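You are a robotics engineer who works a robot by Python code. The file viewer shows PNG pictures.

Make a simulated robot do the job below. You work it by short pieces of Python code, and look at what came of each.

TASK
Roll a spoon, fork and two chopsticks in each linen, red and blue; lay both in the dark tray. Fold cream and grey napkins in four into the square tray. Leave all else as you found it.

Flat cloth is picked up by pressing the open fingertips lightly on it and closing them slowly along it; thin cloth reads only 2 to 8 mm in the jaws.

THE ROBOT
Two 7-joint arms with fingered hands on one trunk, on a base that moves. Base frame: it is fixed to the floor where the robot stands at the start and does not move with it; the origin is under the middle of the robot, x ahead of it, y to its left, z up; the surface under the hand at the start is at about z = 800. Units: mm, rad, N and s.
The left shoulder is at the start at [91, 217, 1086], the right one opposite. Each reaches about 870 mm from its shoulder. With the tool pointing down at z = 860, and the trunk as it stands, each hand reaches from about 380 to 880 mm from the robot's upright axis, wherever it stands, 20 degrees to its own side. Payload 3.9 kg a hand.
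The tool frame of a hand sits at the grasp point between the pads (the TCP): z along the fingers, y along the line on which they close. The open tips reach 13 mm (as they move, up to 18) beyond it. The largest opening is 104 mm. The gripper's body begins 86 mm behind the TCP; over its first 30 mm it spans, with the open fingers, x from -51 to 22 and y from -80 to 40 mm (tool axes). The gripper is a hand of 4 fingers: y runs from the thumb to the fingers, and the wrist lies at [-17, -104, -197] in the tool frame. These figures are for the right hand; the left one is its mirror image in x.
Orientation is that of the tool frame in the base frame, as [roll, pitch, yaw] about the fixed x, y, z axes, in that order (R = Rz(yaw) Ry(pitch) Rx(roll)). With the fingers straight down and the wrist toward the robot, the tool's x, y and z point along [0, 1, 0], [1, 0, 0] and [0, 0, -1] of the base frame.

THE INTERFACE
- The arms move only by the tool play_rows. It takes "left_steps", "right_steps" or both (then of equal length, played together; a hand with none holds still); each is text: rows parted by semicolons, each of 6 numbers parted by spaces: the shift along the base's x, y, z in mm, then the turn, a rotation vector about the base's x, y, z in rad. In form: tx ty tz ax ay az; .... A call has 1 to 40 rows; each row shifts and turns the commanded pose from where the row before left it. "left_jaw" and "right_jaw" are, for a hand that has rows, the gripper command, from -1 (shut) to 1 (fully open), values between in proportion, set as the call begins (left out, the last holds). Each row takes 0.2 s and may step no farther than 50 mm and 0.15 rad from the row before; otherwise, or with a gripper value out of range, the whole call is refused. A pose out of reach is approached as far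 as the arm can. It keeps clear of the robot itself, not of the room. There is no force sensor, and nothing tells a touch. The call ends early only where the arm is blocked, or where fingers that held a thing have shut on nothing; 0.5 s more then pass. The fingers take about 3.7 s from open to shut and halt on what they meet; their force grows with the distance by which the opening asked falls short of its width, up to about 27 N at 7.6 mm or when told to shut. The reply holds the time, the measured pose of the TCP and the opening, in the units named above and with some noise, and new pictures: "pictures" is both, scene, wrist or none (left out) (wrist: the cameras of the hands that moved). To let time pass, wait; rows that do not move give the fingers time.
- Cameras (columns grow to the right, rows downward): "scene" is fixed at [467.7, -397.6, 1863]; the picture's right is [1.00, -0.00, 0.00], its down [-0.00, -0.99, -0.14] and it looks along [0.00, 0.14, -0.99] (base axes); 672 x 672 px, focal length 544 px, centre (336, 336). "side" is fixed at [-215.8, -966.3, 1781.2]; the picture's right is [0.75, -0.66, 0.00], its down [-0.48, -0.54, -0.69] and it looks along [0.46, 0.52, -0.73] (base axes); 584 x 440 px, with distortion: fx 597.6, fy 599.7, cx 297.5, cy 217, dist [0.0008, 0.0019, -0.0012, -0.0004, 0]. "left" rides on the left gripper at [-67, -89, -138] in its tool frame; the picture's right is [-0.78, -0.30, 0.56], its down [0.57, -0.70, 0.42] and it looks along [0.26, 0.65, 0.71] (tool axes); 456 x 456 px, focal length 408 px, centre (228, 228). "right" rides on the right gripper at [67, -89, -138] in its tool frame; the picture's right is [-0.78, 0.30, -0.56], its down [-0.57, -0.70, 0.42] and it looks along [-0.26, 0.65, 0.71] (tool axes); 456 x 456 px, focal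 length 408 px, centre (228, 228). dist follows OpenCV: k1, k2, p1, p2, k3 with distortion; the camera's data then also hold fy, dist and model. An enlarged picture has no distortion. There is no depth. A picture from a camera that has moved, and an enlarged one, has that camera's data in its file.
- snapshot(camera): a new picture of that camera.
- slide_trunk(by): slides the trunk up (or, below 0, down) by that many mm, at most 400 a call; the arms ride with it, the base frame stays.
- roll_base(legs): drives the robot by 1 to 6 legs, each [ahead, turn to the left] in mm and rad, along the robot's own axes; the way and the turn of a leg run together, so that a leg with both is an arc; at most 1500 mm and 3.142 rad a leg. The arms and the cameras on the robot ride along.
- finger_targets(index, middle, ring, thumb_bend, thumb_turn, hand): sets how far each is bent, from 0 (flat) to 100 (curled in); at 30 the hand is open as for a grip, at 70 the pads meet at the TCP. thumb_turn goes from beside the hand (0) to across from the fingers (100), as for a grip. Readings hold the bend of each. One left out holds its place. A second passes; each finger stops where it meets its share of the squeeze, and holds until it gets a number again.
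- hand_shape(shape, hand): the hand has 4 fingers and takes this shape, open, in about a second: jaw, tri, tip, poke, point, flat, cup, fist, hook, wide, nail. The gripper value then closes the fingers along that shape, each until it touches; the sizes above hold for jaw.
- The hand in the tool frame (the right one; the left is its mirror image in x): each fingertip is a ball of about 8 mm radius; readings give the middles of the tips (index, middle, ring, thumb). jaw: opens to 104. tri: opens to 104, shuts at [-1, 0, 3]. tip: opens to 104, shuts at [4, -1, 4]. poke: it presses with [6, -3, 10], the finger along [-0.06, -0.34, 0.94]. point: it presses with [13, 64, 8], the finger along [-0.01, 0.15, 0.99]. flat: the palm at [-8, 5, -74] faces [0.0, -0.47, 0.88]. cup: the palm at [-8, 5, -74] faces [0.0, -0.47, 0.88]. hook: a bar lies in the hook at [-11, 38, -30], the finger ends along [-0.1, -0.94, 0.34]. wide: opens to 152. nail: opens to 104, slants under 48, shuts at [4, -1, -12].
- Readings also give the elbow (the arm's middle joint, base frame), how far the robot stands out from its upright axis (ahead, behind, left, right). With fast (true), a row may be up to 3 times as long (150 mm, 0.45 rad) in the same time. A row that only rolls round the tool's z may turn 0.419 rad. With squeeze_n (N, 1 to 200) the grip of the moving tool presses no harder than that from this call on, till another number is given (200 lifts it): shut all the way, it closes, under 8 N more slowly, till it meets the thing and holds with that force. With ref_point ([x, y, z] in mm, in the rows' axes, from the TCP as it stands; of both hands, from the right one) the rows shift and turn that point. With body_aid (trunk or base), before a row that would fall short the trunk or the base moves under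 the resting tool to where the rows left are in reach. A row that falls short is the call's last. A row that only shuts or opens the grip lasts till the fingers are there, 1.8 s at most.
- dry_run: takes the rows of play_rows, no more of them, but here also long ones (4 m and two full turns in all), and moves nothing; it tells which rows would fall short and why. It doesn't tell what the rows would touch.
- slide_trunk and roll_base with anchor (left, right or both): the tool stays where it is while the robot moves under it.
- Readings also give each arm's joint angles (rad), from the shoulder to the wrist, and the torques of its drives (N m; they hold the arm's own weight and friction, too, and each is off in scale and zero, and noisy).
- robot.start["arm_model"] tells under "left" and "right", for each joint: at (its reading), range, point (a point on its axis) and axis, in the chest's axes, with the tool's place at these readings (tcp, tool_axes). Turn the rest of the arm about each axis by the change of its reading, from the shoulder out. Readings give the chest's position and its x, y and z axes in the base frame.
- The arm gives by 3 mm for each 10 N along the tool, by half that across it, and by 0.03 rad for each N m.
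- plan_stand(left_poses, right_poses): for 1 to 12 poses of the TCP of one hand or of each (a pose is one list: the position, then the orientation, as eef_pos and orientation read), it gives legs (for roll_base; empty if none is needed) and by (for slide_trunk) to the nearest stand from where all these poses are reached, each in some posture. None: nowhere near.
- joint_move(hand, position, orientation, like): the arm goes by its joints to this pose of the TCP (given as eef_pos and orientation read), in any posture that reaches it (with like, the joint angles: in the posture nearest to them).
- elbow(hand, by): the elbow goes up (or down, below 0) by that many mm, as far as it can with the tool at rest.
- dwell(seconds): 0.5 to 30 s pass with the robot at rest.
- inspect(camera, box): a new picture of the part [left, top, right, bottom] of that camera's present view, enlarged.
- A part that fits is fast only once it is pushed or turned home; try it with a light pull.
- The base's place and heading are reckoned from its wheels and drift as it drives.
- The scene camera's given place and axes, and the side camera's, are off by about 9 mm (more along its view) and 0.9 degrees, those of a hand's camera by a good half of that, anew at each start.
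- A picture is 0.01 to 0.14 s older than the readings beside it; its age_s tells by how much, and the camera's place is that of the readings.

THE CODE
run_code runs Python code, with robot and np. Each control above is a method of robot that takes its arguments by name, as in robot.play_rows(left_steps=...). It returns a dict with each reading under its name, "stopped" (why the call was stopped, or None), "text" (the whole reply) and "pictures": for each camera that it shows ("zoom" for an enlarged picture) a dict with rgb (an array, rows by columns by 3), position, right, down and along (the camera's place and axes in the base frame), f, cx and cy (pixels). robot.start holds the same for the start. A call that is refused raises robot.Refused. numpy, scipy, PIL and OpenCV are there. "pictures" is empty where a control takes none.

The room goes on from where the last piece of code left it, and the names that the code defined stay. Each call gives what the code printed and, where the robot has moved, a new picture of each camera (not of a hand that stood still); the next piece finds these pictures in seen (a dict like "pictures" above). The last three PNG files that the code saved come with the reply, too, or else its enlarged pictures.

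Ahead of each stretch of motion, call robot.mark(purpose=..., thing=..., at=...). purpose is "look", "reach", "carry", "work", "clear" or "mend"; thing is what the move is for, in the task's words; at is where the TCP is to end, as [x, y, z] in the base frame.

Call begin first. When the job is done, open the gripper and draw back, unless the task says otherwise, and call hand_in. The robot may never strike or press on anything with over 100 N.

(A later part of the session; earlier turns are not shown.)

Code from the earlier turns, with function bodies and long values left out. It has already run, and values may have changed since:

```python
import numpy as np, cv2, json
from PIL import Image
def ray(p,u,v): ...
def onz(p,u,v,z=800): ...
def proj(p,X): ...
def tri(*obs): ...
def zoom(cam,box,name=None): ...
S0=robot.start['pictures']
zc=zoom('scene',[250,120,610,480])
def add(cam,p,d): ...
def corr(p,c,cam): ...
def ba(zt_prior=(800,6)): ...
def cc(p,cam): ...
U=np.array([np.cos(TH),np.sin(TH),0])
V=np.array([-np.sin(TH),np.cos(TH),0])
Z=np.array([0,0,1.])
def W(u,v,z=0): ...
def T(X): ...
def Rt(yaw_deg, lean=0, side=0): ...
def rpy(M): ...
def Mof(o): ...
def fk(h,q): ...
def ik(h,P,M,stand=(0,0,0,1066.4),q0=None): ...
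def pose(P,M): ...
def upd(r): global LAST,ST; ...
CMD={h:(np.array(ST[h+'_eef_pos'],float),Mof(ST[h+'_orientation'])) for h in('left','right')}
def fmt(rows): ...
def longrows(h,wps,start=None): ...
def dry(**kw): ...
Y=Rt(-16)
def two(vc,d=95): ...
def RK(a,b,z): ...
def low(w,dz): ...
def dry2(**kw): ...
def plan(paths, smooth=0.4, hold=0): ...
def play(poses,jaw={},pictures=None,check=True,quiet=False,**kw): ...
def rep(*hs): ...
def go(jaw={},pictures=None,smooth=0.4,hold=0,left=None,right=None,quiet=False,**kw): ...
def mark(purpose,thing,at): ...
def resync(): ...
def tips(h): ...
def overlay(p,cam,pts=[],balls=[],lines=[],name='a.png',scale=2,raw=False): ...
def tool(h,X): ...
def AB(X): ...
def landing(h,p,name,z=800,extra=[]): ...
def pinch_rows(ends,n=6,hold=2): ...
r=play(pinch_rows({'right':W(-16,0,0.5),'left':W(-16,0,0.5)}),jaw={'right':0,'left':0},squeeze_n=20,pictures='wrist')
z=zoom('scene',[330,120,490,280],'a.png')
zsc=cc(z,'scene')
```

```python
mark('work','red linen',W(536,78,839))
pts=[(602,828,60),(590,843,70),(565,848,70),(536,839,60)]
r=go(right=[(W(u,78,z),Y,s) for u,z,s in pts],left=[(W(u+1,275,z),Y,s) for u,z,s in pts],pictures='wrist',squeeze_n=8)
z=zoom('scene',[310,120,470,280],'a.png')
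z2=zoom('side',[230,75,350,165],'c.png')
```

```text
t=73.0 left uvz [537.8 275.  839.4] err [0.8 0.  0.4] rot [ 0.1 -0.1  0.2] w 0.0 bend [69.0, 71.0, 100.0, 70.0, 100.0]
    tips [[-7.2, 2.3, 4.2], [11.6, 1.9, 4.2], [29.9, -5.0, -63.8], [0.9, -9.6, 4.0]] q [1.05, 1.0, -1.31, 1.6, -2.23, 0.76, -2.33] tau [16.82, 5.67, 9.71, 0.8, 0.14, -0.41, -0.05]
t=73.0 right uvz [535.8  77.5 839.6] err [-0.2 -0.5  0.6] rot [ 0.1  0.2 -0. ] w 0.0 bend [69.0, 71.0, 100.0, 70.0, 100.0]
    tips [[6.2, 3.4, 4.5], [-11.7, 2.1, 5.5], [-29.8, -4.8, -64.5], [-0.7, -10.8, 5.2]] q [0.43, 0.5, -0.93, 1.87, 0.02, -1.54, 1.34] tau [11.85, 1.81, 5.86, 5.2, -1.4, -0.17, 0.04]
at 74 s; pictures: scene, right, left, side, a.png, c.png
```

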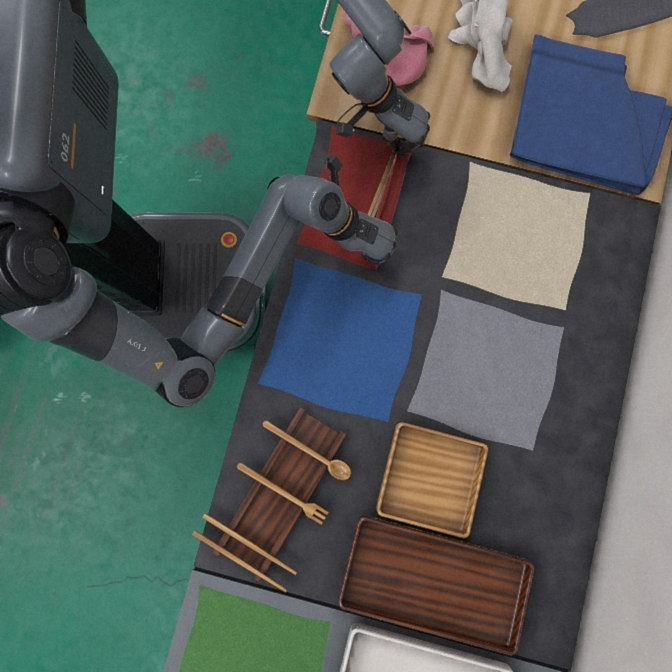

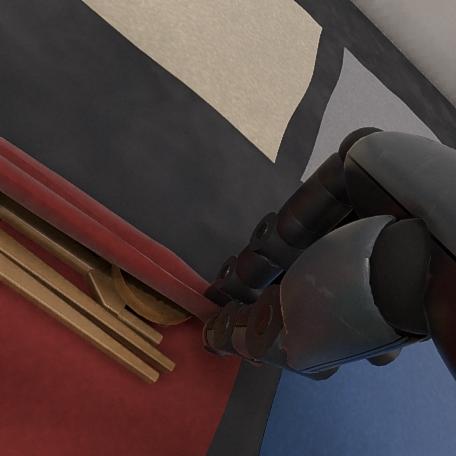

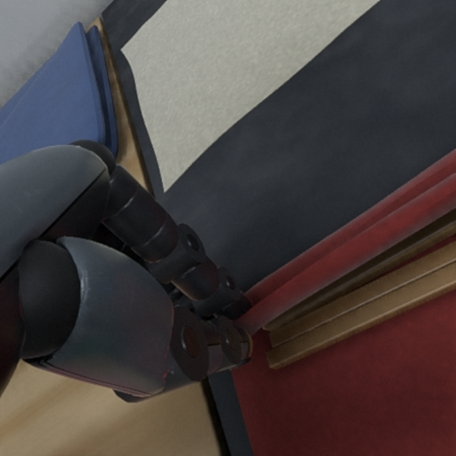

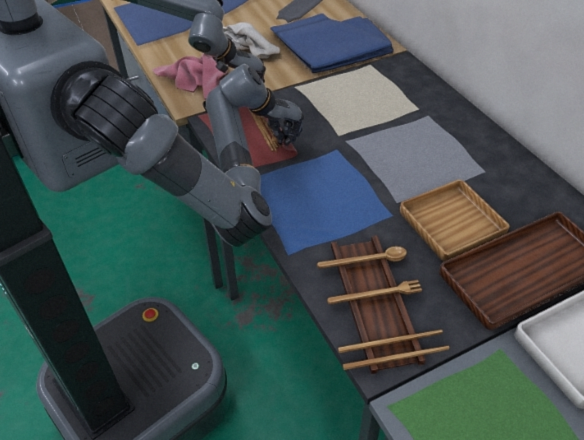

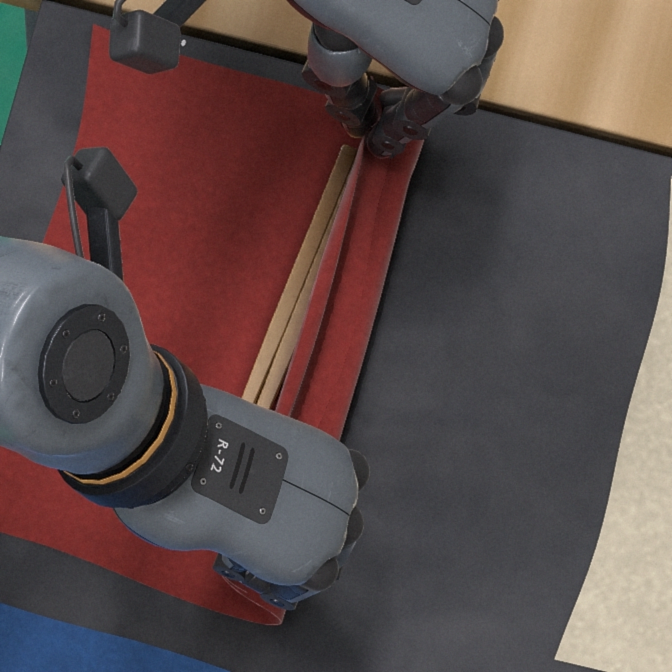

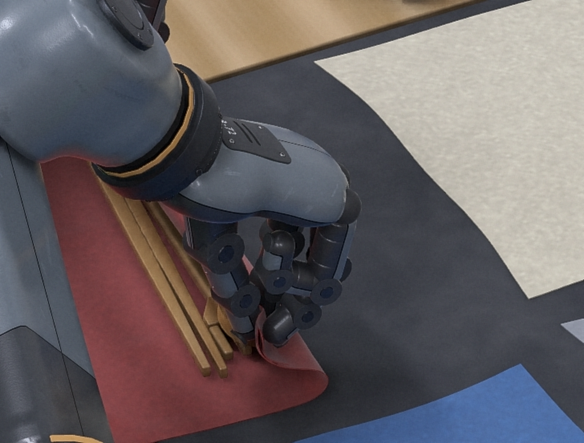

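```python
zsc=cc(z,'scene');Rr=cc(seen['right'],'right');Ll=cc(seen['left'],'left');zs=cc(z2,'side')
for k,uv,h in[('chop1 end',(346,149),810),('chop1 lo',(249,398),810),('fold L',(420,145),812),('fold mid',(372,330),812),('fold R',(282,620),812),('ridge',(320,285),845),('corner NL',(92,27),800)]: print(k,T(onz(zsc,*uv,h)))
print(tri((Rr,155,376),(zs,208,372))[0]@np.array([U,V,Z]).T,tri((Rr,171,366),(zs,225,372))[0]@np.array([U,V,Z]).T)
print(T(onz(Ll,271,358,810)),T(onz(zs,116,443)))
a=zoom('right',[0,150,280,430],'a.png')
c=zoom('left',[200,140,456,396],'c.png')
```

```text
chop1 end [527.6 276.5 810. ]
chop1 lo [515.4 142.8 810. ]
fold L [561.5 287.1 812. ]
fold mid [563.1 190.5 812. ]
fold R [558.9  41.7 812. ]
ridge [534.2 191.1 845. ]
corner NL [390.7 309.1 800. ]
[508.6  83.5 800.3] [516.   78.6 801.1]
[526.1 273.8 810. ] [445.8  55.2 800. ]
at 75 s; pictures: a.png, c.png
```

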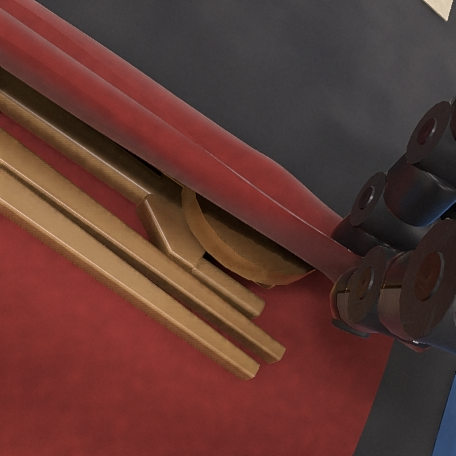

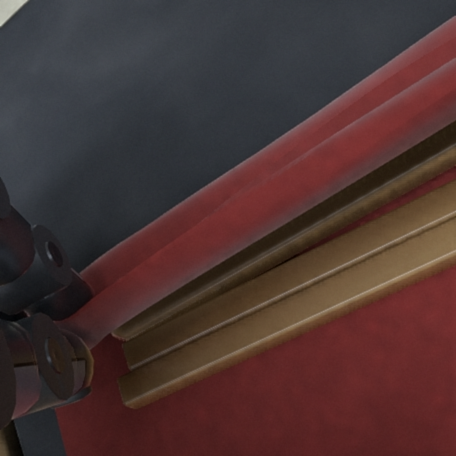

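```python
mark('work','red linen',W(522,78,834))
r=go(right=[(W(522,78,834),Y,40)],left=[(W(528,275,829),Y,40)],smooth=0.2,quiet=True)
mark('clear','red linen',W(510,78,838))
r=go(right=[(W(510,78,837),Y,-0.8)],left=[(W(516,275,832),Y,-0.8)],smooth=0.2,jaw={'left':30,'right':30},pictures='wrist')
z=zoom('scene',[310,120,470,280],'a.png')
z2=zoom('side',[230,90,330,165],'c.png')
```

```text
t=76.9 left uvz [516.3 274.9 833. ] err [ 0.3 -0.1  1. ] rot [ 0.  -0.   0.1] w 30.0 bend [58.0, 59.0, 95.0, 58.0, 100.0]
    tips [[-8.4, 23.1, 4.5], [10.9, 23.1, 4.7], [29.9, -6.8, -54.4], [-0.1, -23.7, 3.2]] q [1.02, 1.04, -1.31, 1.68, -2.28, 0.76, -2.28] tau [15.51, 5.94, 9.68, 1.67, 0.16, -0.59, 0.06]
t=76.9 right uvz [509.8  77.6 837.7] err [-0.2 -0.4  0.7] rot [ 0.1  0.2 -0. ] w 29.2 bend [58.0, 59.0, 95.0, 60.0, 100.0]
    tips [[9.1, 23.3, 4.2], [-11.0, 22.8, 4.1], [-30.5, -6.9, -54.1], [0.1, -23.7, 2.8]] q [0.4, 0.5, -0.97, 1.94, -0.02, -1.58, 1.38] tau [11.37, -0.08, 5.63, 6.17, -1.35, 0.17, 0.09]
at 77 s; pictures: scene, right, left, side, a.png, c.png
```

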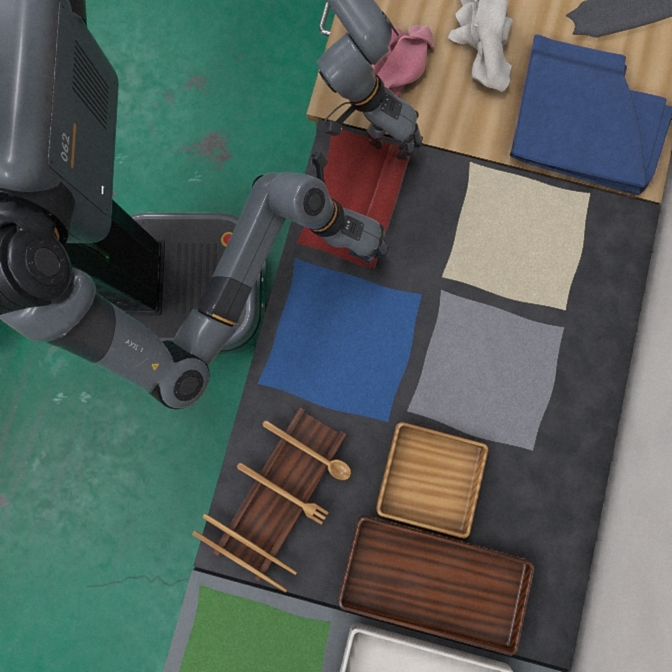

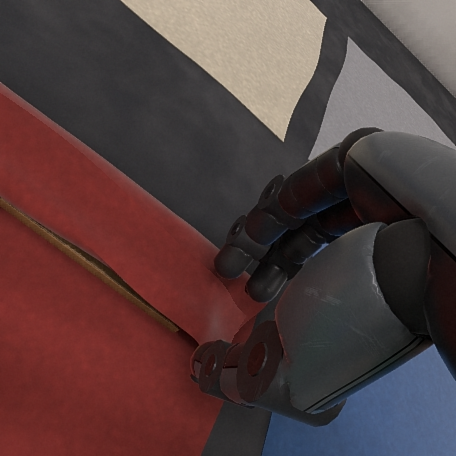

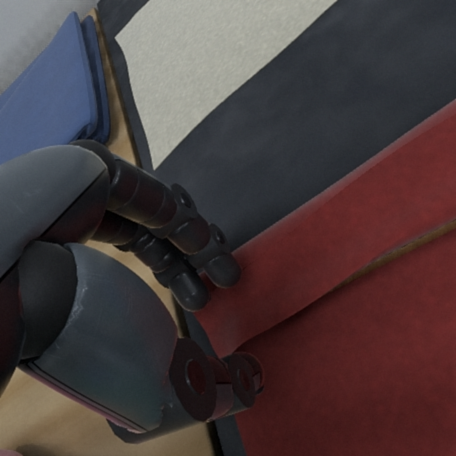

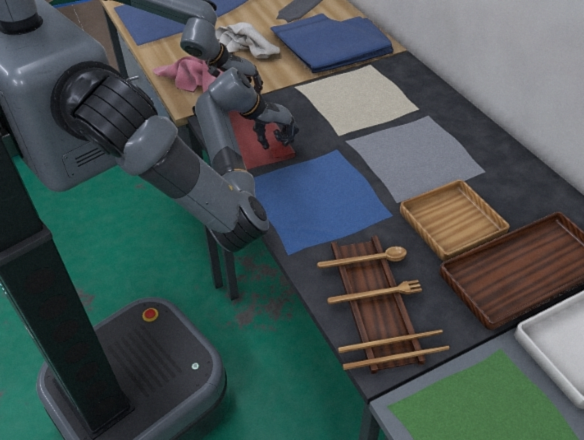

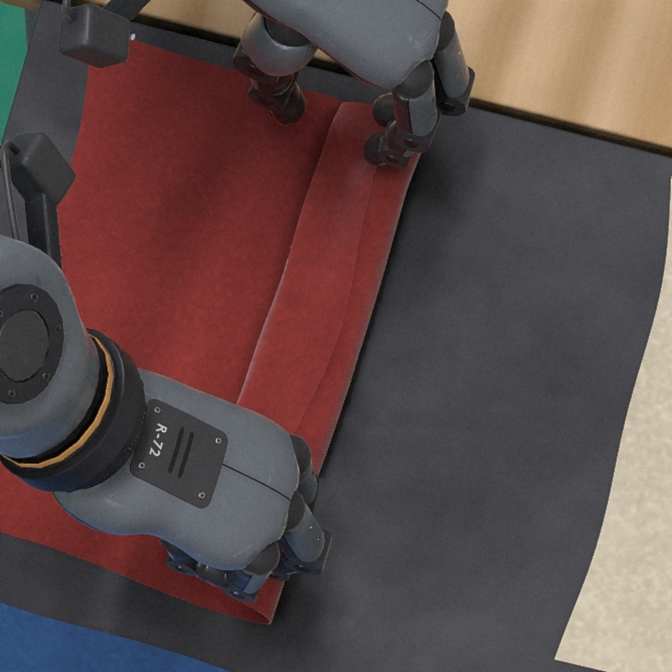

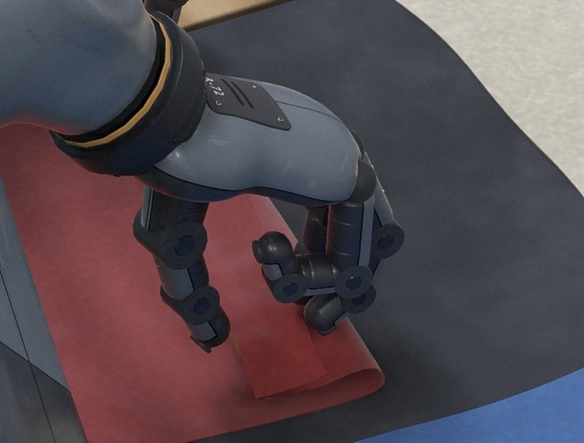

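```python
def ortho(p,cam,u0,u1,v0,v1,z=800,s=2.5,raw=False):
    # top view: picture right=+u, picture down=-v
    q=p if raw else cc(p,cam)
    uu,vv=np.meshgrid(np.arange(u0,u1,1/s),np.arange(v1,v0,-1/s))
    X=uu[...,None]*U+vv[...,None]*V+z*Z; px=proj(q,X).astype(np.float32)-0.5
    im=cv2.remap(np.ascontiguousarray(p['rgb']),px[...,0],px[...,1],cv2.INTER_CUBIC)
    return im,uu,vv
def grid(im,u0,u1,v0,v1,s,step=20):
    im=im.copy()
    for u in range(int(np.ceil(u0/step))*step,int(u1),step):
        x=int((u-u0)*s); cv2.line(im,(x,0),(x,8),(255,255,0),1); cv2.putText(im,str(u),(x-12,20),0,0.35,(255,255,0),1)
        for v in range(int(np.ceil(v0/step))*step,int(v1),step): cv2.circle(im,(x,int((v1-v)*s)),1,(255,255,255),-1)
    for v in range(int(np.ceil(v0/step))*step,int(v1),step):
        y=int((v1-v)*s); cv2.line(im,(0,y),(8,y),(255,255,0),1); cv2.putText(im,str(v),(10,y+4),0,0.35,(255,255,0),1)
    return im
def top(u0,u1,v0,v1,z=800,name='a.png',s=2.5):
    px=proj(cc(S0['scene'],'scene'),np.array([W(u,v,z) for u in(u0,u1) for v in(v0,v1)]))
    lo,hi=px.min(0),px.max(0); c=(lo+hi)/2; h=max(hi-lo)/2+2; c=np.clip(c,h,672-h)
    p=zoom('scene',[c[0]-h,c[1]-h,c[0]+h,c[1]+h]); im,uu,vv=ortho(p,'scene',u0,u1,v0,v1,z,s)
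    Image.fromarray(grid(im,u0,u1,v0,v1,s)).save(name); return im,uu,vv
im,uu,vv=ortho(zc,'scene',370,430,40,315,s=2)
m=(im[...,0].astype(int)-im[...,2]>40)
for v in(60,70,80,90,100,150,200): 
    i=np.argmin(abs(vv[:,0]-v)); print(v,uu[i][m[i]].min())
mark('reach','red linen',W(418,78,836))
r=go(right=[(W(505,78,856),Y,90),(W(430,78,856),Y,180),(W(418,78,836),Y,100)],left=[(W(510,275,854),Y,90),(W(430,275,856),Y,180),(W(418,275,836),Y,100)],pictures='wrist')
_=top(360,680,20,330,z=815,name='c.png')
landing('right',r['pictures']['right'],'a.png');landing('left',r['pictures']['left'],'b.png')
```

```text
60 392.5
70 393.5
80 395.0
90 396.5
100 397.5
150 398.5
200 398.5
t=78.5 left uvz [418.2 274.9 837.3] err [ 0.2 -0.1  1.3] rot [-0.2 -0.   0.1] w 30.0 bend [58.0, 59.0, 95.0, 58.0, 100.0]
    tips [[-8.4, 23.1, 4.5], [10.9, 23.1, 4.7], [29.9, -6.8, -54.4], [-0.1, -23.7, 3.2]] q [0.92, 1.28, -1.3, 2.05, -2.44, 0.81, -2.08] tau [13.27, 5.24, 8.77, 1.78, 0.22, -0.5, 0.04]
t=78.5 right uvz [417.6  77.2 836.8] err [-0.4 -0.8  0.8] rot [-0.2 -0.   0. ] w 29.2 bend [58.0, 59.0, 95.0, 60.0, 100.0]
    tips [[9.1, 23.3, 4.2], [-11.0, 22.8, 4.1], [-30.5, -6.9, -54.1], [0.1, -23.7, 2.8]] q [0.28, 0.5, -1.12, 2.11, -0.18, -1.71, 1.47] tau [8.48, -1.07, 4.57, 6.62, -1.39, 0.07, 0.03]
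right tips uvz [[440.89722421038437, 86.29012264796198, 832.5774431519795], [440.4063375350457, 66.19045615048668, 832.757545795612], [393.90051228765935, 77.27423516019306, 833.9855771158775]]
left tips uvz [[441.3433000978291, 266.5708589437939, 832.834630245], [441.2959756786621, 285.8701140720864, 832.5767312484423], [394.5225185584768, 274.75968082453653, 834.0906605988163]]
at 79 s; pictures: scene, right, left, side, c.png, a.png, b.png
```

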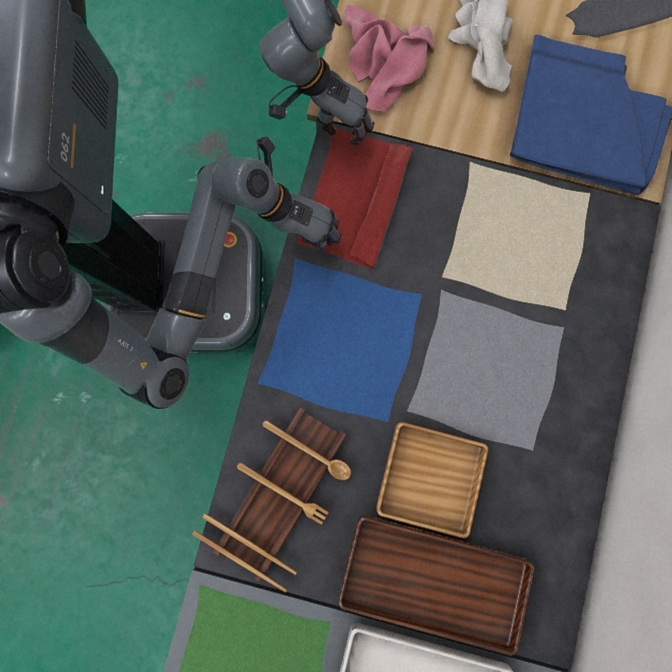

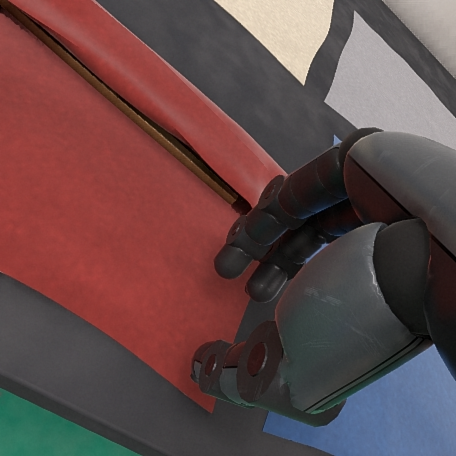

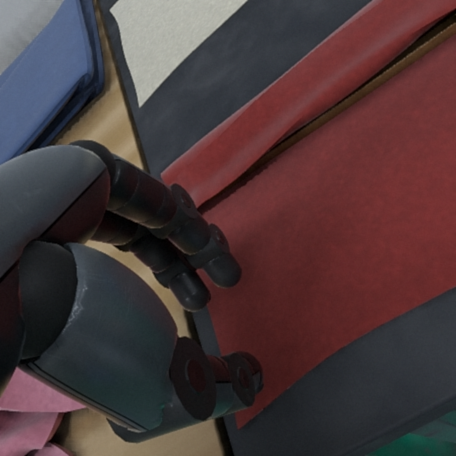

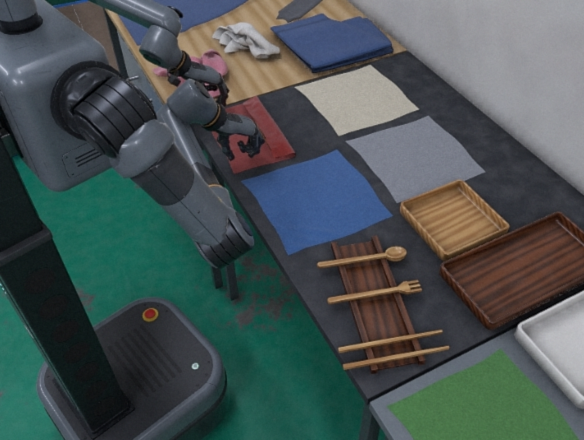

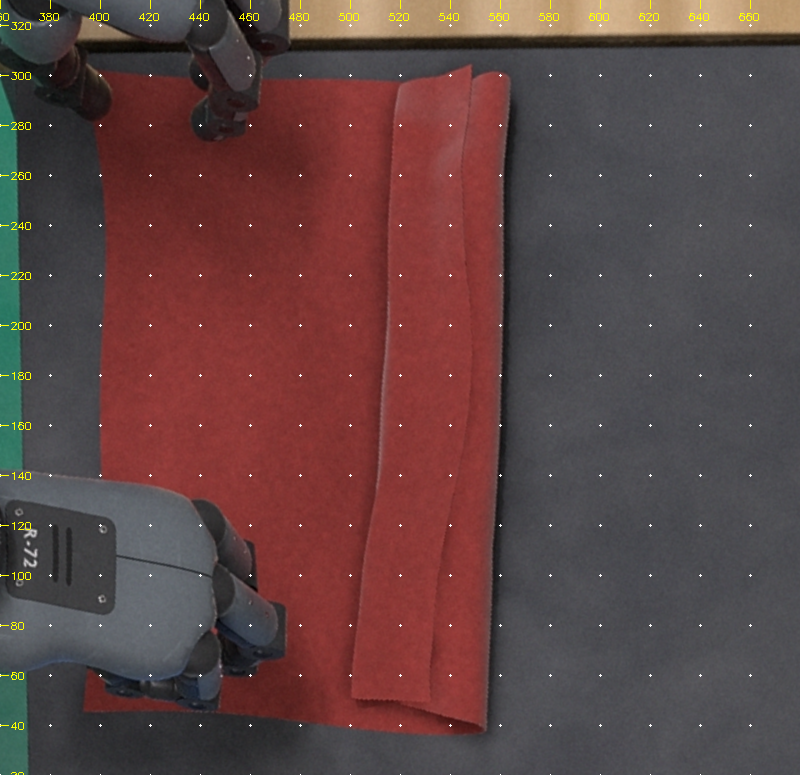

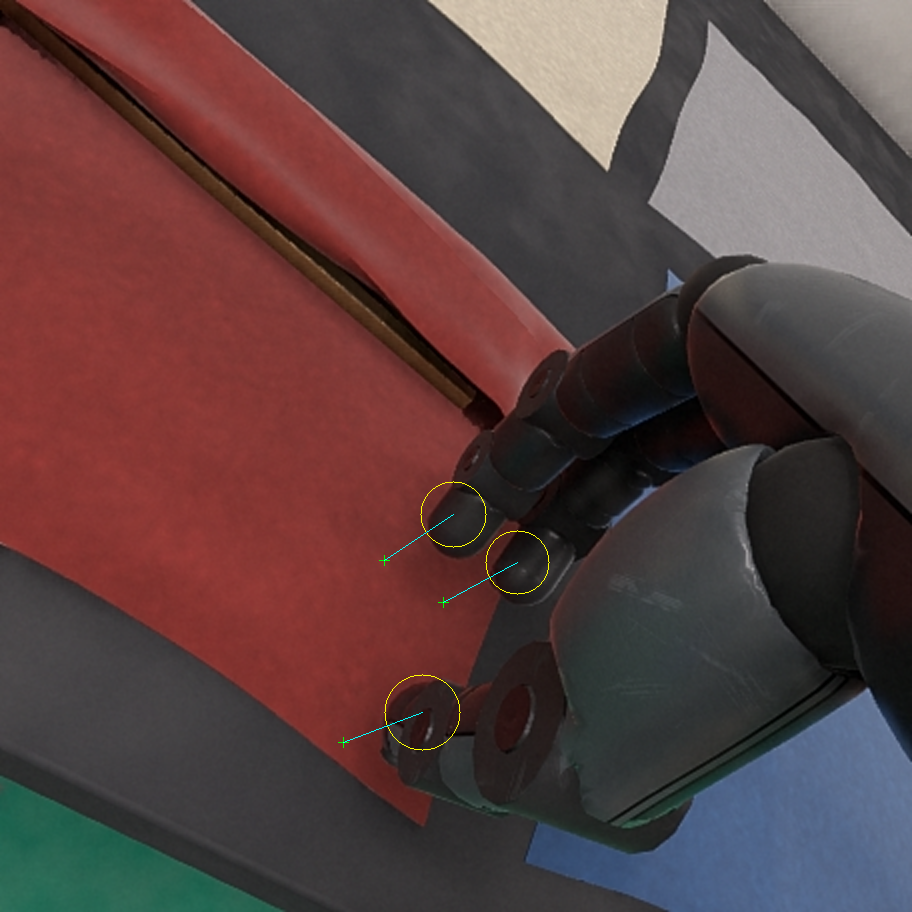

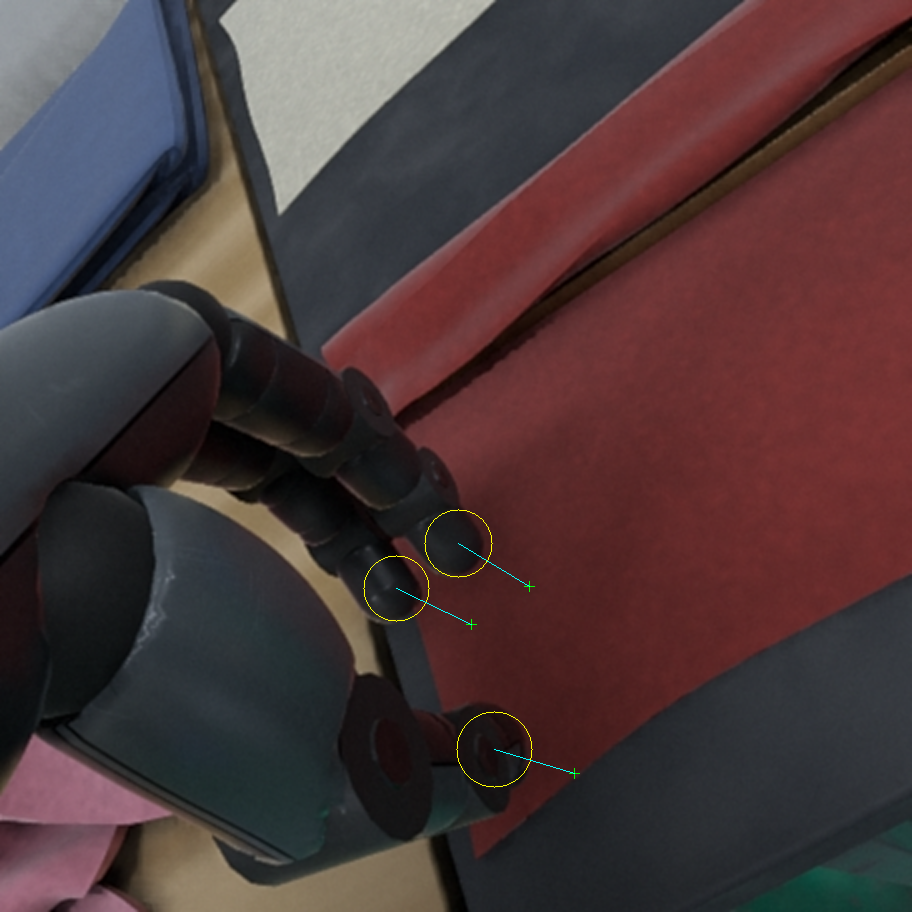

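```python
YL=Rt(-16,1.0)
p1=plan({'right':[(W(422,78,820),YL,70),(W(422,78,811.5),YL,25)],'left':[(W(426,275,820),YL,70),(W(426,275,811.5),YL,25)]})
mark('reach','red linen',W(422,78,811.5))
r=play(p1)
mark('work','red linen',W(516,78,886))
r=play(pinch_rows({'right':W(10,0,0.7),'left':W(10,0,0.7)},n=5,hold=1),jaw={'right':0,'left':0},squeeze_n=10,check=False,pictures='wrist')
Image.fromarray(np.hstack([r['pictures']['left']['rgb'],r['pictures']['right']['rgb']])).save('b.png')
pts=[(436,830,60),(455,858,90),(485,878,90),(516,886,70)]
r=go(right=[(W(u,78,z),Y,s) for u,z,s in pts],left=[(W(u+4,275,z),Y,s) for u,z,s in pts],pictures='wrist',check=False)
z2=zoom('side',[210,75,330,165],'c.png')
```

```text
t=79.8 right uvz [421.2  77.3 813.5] err [-0.8 -0.7  2. ] rot [0.1 0.2 0. ] w 29.2 bend [58.0, 59.0, 95.0, 59.0, 100.0]
    tips [[9.1, 23.3, 4.2], [-11.0, 22.8, 4.1], [-30.5, -6.9, -54.1], [0.1, -23.7, 2.8]] q [0.26, 0.51, -1.14, 2.05, -0.22, -1.64, 1.5] tau [6.79, -0.15, 3.9, 5.58, -1.03, 0.11, 0.09]
t=79.8 left uvz [425.9 275.  813. ] err [-0.1  0.   1.5] rot [-0.   0.1  0.1] w 30.0 bend [58.0, 59.0, 95.0, 58.0, 100.0]
    tips [[-8.4, 23.1, 4.5], [10.9, 23.1, 4.7], [29.9, -6.8, -54.4], [-0.2, -23.1, 2.9]] q [0.88, 1.22, -1.31, 1.99, -2.52, 0.78, -2.06] tau [13.17, 4.95, 7.94, 2.06, 0.18, -0.47, -0.06]
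t=81.5 right uvz [431.4  77.9 814.5] err [-0.6 -0.1  2.3] rot [0.2 0.2 0. ] w 0.0 bend [69.0, 71.0, 95.0, 70.0, 100.0]
    tips [[7.0, 4.2, 4.6], [-11.1, 3.0, 4.8], [-30.5, -6.9, -54.1], [0.2, -9.2, 3.6]] q [0.28, 0.5, -1.12, 2.04, -0.2, -1.63, 1.49] tau [6.51, 0.63, 3.79, 5.44, -0.8, -0.22, 0.07]
t=81.5 left uvz [436.2 274.6 813.9] err [ 0.2 -0.4  1.7] rot [0.1 0.1 0.1] w 0.0 bend [70.0, 71.0, 95.0, 70.0, 100.0]
    tips [[-7.0, 1.4, 3.0], [10.8, 0.8, 4.6], [29.9, -6.8, -54.4], [-0.3, -9.2, 4.0]] q [0.9, 1.2, -1.31, 1.96, -2.5, 0.78, -2.08] tau [13.11, 6.43, 8.24, 2.51, 0.18, -0.23, -0.02]
t=84.3 left uvz [520.8 274.7 886.2] err [ 0.8 -0.3  0.2] rot [ 0.1 -0.1  0.1] w 0.0 bend [70.0, 71.0, 96.0, 70.0, 100.0]
    tips [[-7.3, 4.7, 3.9], [12.0, 2.8, 4.1], [29.7, -7.1, -55.7], [0.5, -5.7, 3.0]] q [1.09, 1.1, -1.27, 1.74, -2.18, 0.83, -2.33] tau [16.76, 5.81, 10.41, 1.26, 0.31, -0.74, -0.02]
t=84.3 right uvz [515.3  77.3 886.4] err [-0.7 -0.7  0.4] rot [-0.3  0.2 -0. ] w 0.0 bend [70.0, 71.0, 100.0, 70.0, 100.0]
    tips [[6.8, 0.7, 3.5], [-11.0, 0.5, 5.8], [-29.8, -4.4, -64.7], [-2.0, -10.0, 3.5]] q [0.45, 0.5, -0.91, 2.01, 0.04, -1.7, 1.33] tau [10.86, 0.06, 5.41, 5.85, -1.45, 0.28, 0.12]
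at 85 s; pictures: scene, right, left, side, b.png, c.png
```

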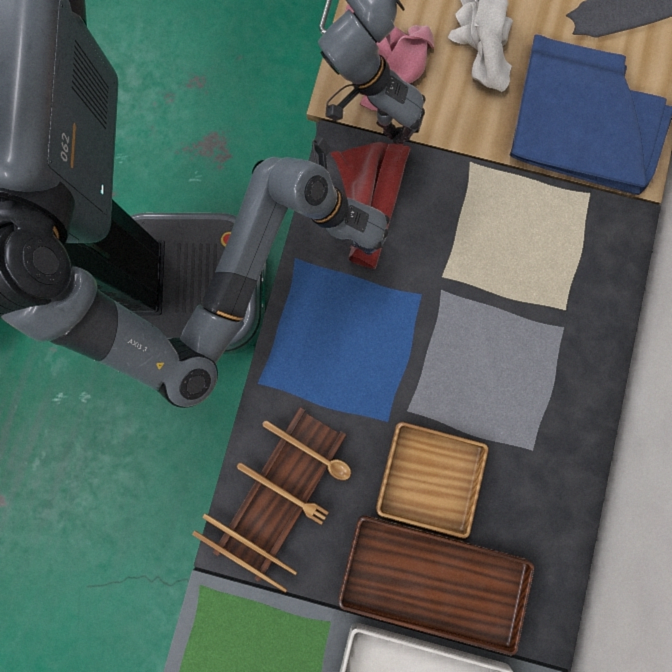

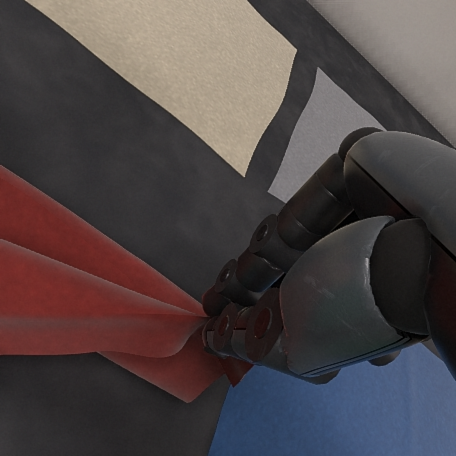

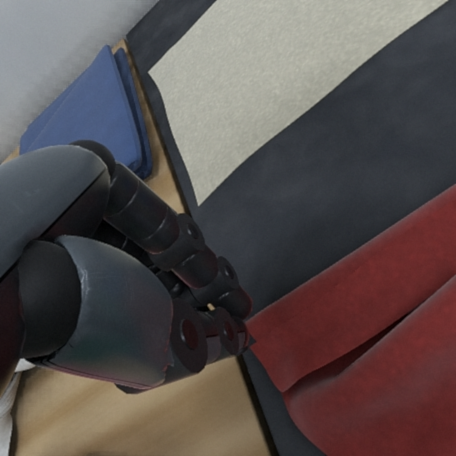

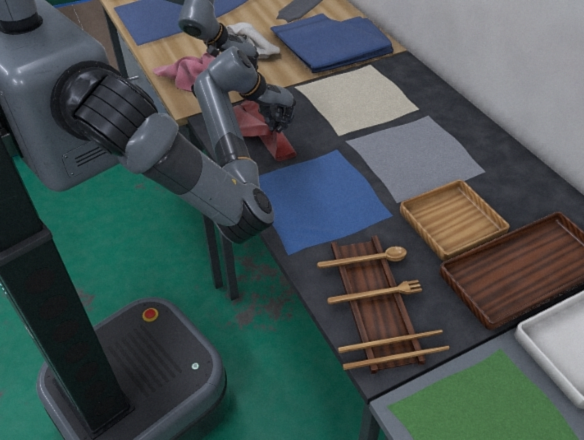

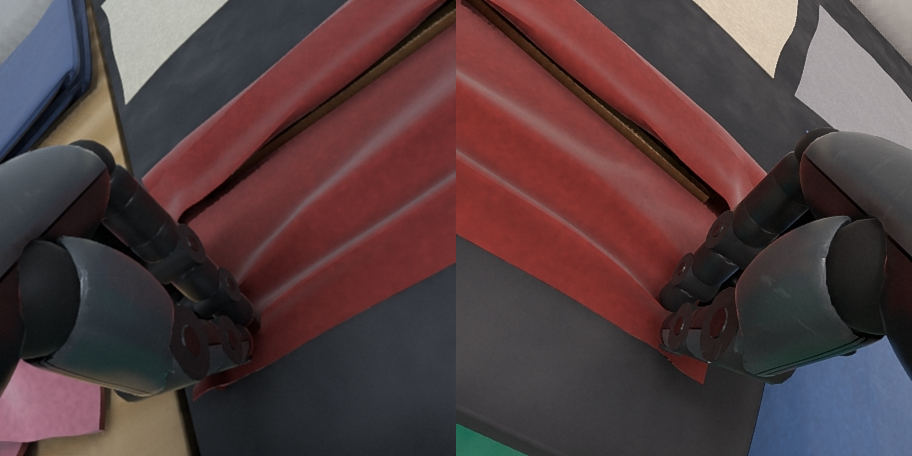

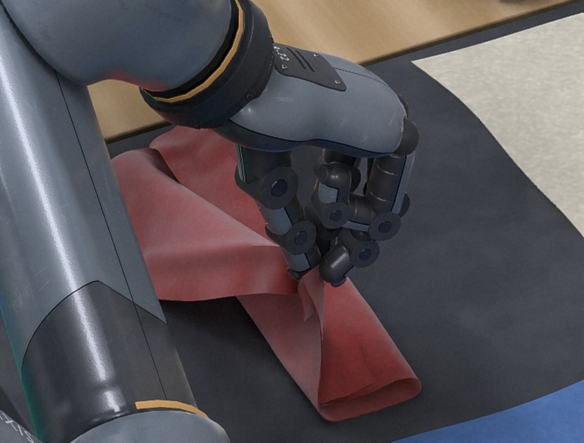

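```python
_=top(380,640,20,330,z=803,name='a.png')
z2=zoom('side',[200,75,320,165],'c.png')
```

```text
at 90 s; pictures: a.png, c.png
```

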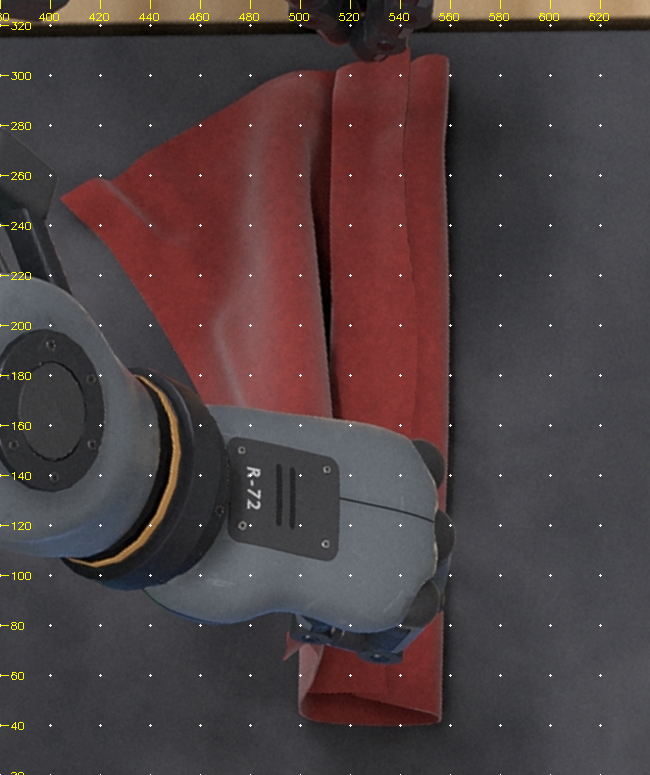

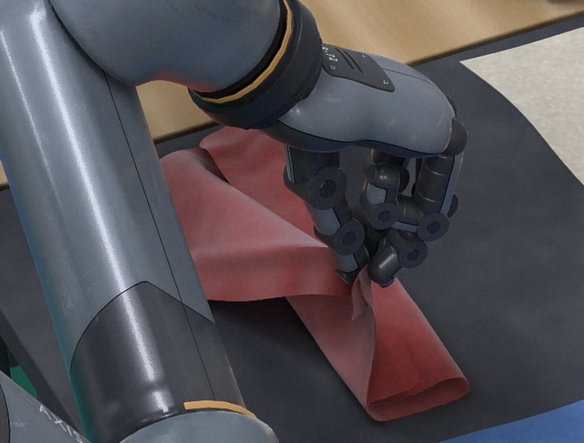

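```python
YM=Rt(-16+12,-0.5)
mark('mend','red linen',W(452,243,838))
r=go(left=[(W(470,265,870),Rt(-12),100),(W(452,243,838),YM,60)],jaw={'left':42},pictures='wrist',hold=1)
landing('left',r['pictures']['left'],'b.png')
_=top(380,640,20,330,z=803,name='a.png')
```

```text
t=92.1 left uvz [452.8 243.4 838.5] err [0.8 0.4 0.5] rot [-0.1 -0.3  0.2] w 42.4 bend [54.0, 54.0, 95.0, 54.0, 100.0]
    tips [[-9.0, 28.8, 4.6], [11.1, 29.4, 3.3], [29.9, -6.8, -54.2], [-0.1, -29.5, 3.3]] q [0.96, 1.07, -1.28, 1.97, -2.52, 1.07, -1.85] tau [14.28, 4.26, 9.63, 2.49, -0.09, -0.29, 0.07]
left tips uvz [[482.87685600079755, 240.74249281727865, 833.8145708805039], [479.20929277013084, 260.51690401064985, 835.072204334471], [424.01892866202644, 237.09428779003565, 835.3062107375551]]
at 93 s; pictures: scene, left, side, b.png, a.png
```

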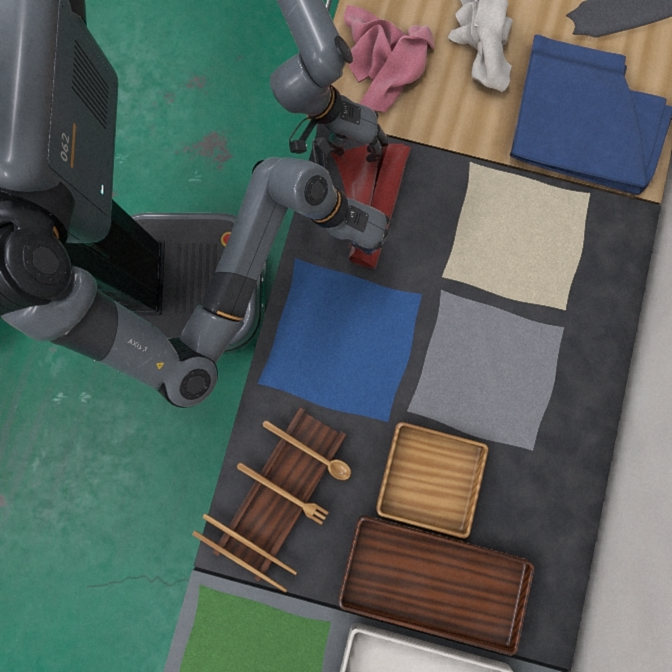

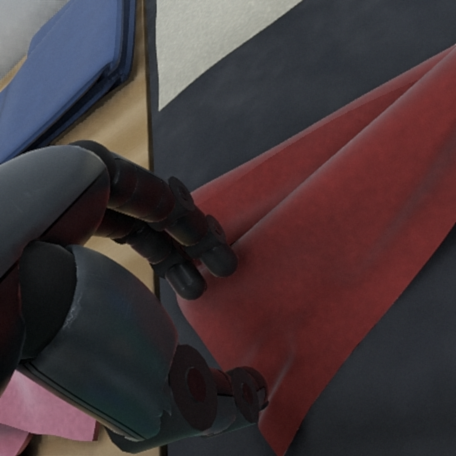

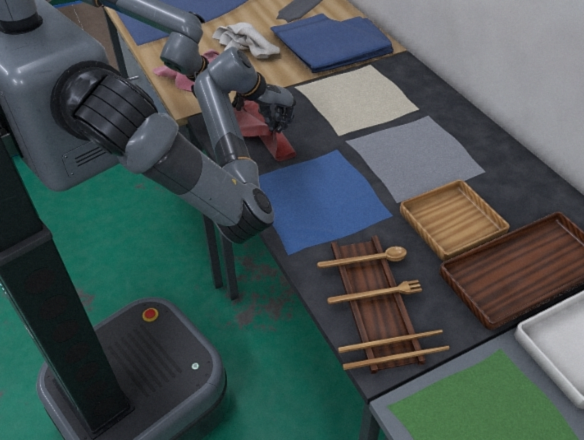

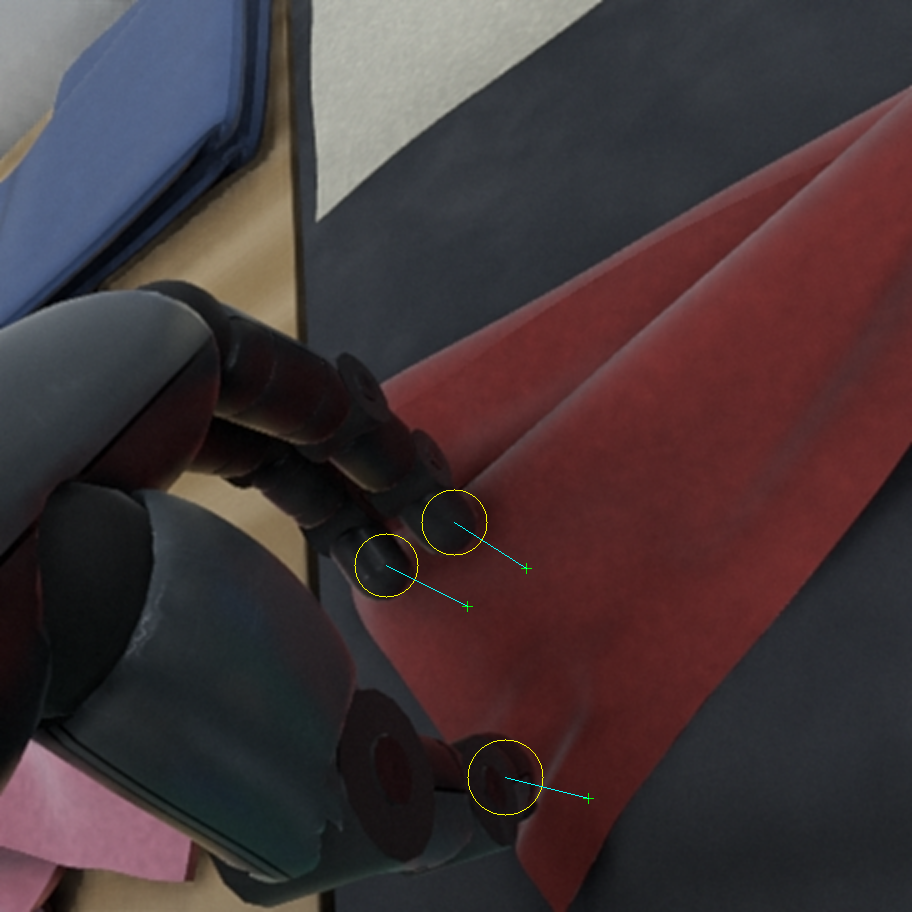

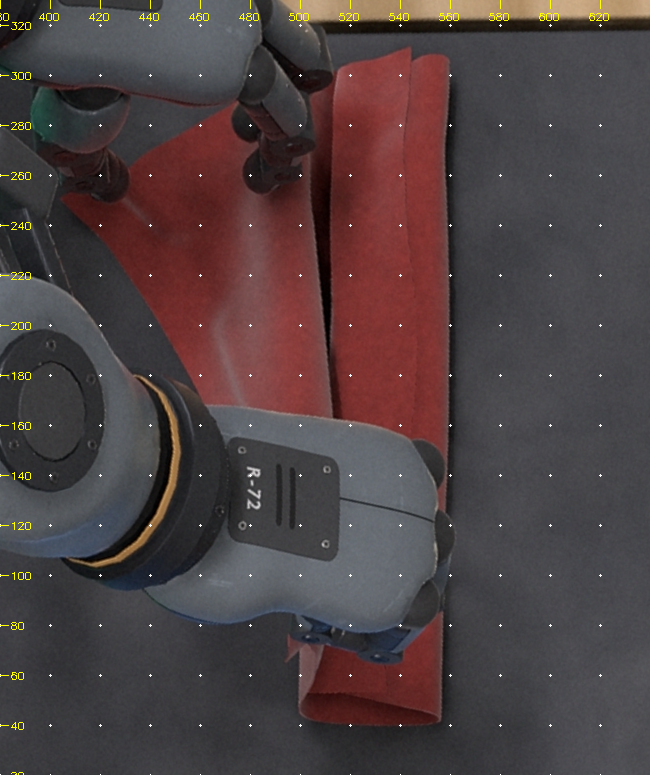

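```python
mark('mend','red linen',W(518,272,880))
r=go(left=[(W(451,245,820),YM,70),(W(451,245,810.5),YM,25)])
d=YM[:,1]*10; d[2]=0.7
r=play(pinch_rows({'left':d},n=7,hold=2),jaw={'left':0},squeeze_n=20,check=False,pictures='wrist')
b=r['pictures']['left']['rgb']
r=go(left=[(W(464,249,830),YM,50),(W(482,262,856),Rt(-10),70),(W(515,272,874),Y,70)],pictures='wrist',check=False,squeeze_n=10)
Image.fromarray(np.hstack([b,r['pictures']['left']['rgb']])).save('b.png')
_=top(380,640,20,330,z=803,name='a.png')
```

```text
t=95.3 left uvz [451.5 244.9 812.3] err [ 0.5 -0.1  1.8] rot [-0.1 -0.4  0.1] w 42.4 bend [54.0, 54.0, 95.0, 54.0, 100.0]
    tips [[-9.0, 28.8, 4.6], [11.1, 29.4, 3.3], [29.9, -6.8, -54.2], [-0.1, -29.5, 3.3]] q [0.93, 1.04, -1.3, 1.93, -2.58, 1.03, -1.83] tau [13.13, 4.36, 7.83, 1.86, 0.22, -0.23, -0.05]
t=97.7 left uvz [461.3 246.6 813.7] err [ 0.5 -0.5  2.5] rot [-0.  -0.4  0.1] w 0.0 bend [68.0, 71.0, 95.0, 70.0, 100.0]
    tips [[-7.2, 4.2, 4.9], [10.8, 2.9, 4.9], [29.9, -6.8, -54.2], [0.2, -9.9, 4.3]] q [0.94, 1.03, -1.3, 1.9, -2.56, 1.02, -1.85] tau [12.75, 4.51, 7.05, 2.6, 0.07, -0.24, 0.02]
t=100.4 left uvz [515.7 272.  874.9] err [ 0.7 -0.   0.9] rot [-0.1 -0.   0.2] w 0.0 bend [70.0, 71.0, 100.0, 70.0, 100.0]
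    tips [[-7.0, 3.6, 4.5], [10.2, 2.5, 4.8], [30.5, -4.8, -63.9], [1.1, -9.4, 4.3]] q [1.08, 1.1, -1.28, 1.74, -2.21, 0.82, -2.3] tau [15.4, 5.98, 10.03, 1.24, 0.1, -0.57, -0.01]
at 101 s; pictures: scene, left, side, b.png, a.png
```

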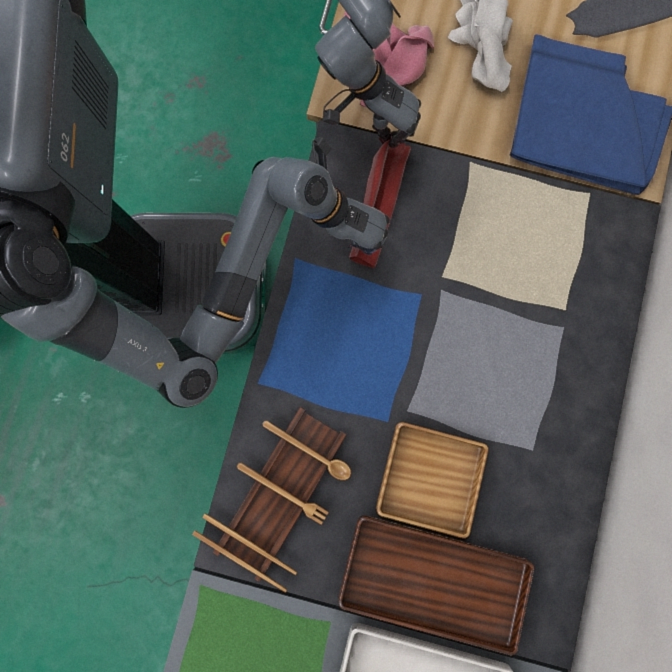

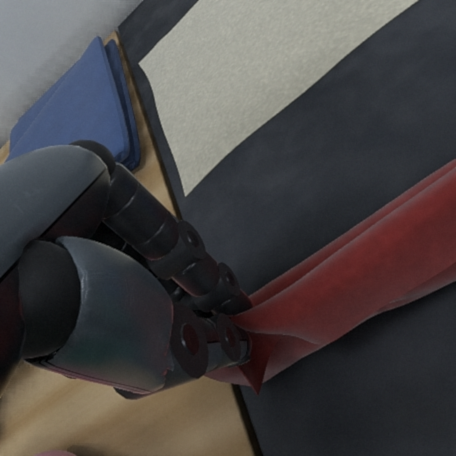

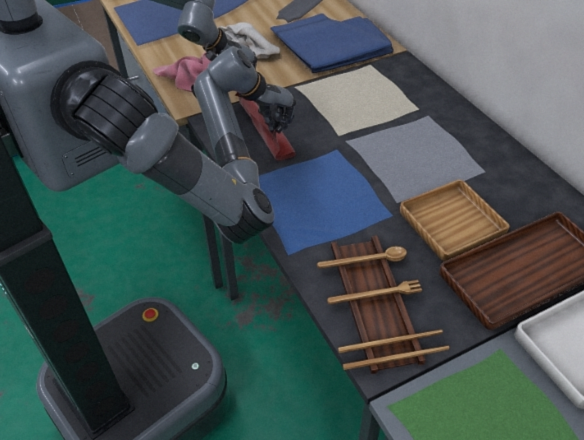

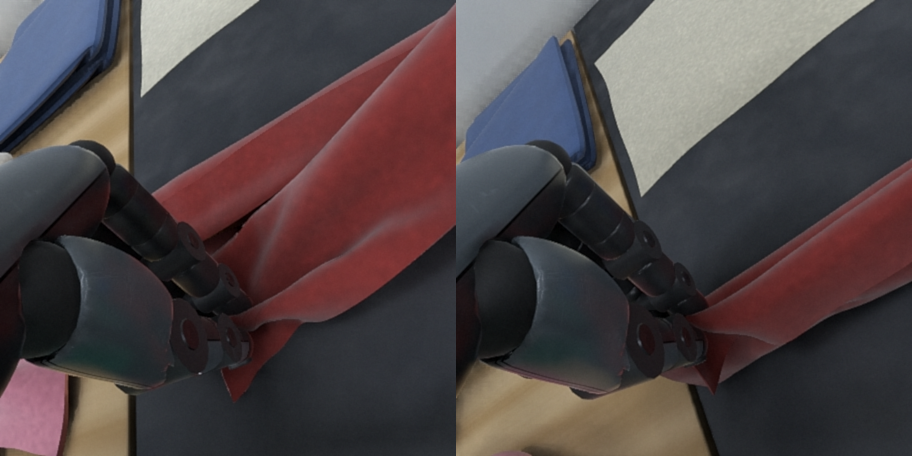

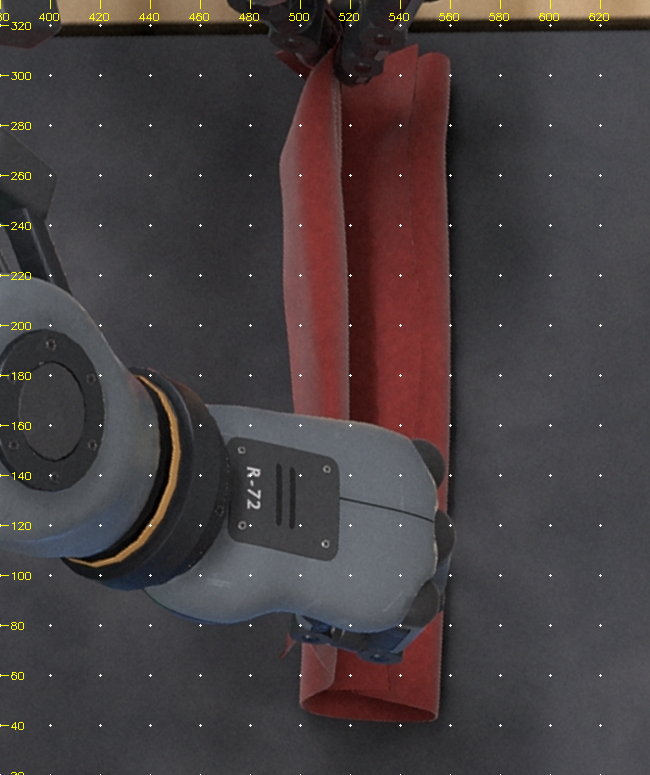

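```python
a=zoom('side',[235,90,315,170],'a.png')
b=zoom('right',[0,120,300,420],'b.png')
c=zoom('scene',[340,130,430,280],'c.png')
```

```text
at 102 s; pictures: a.png, b.png, c.png
```

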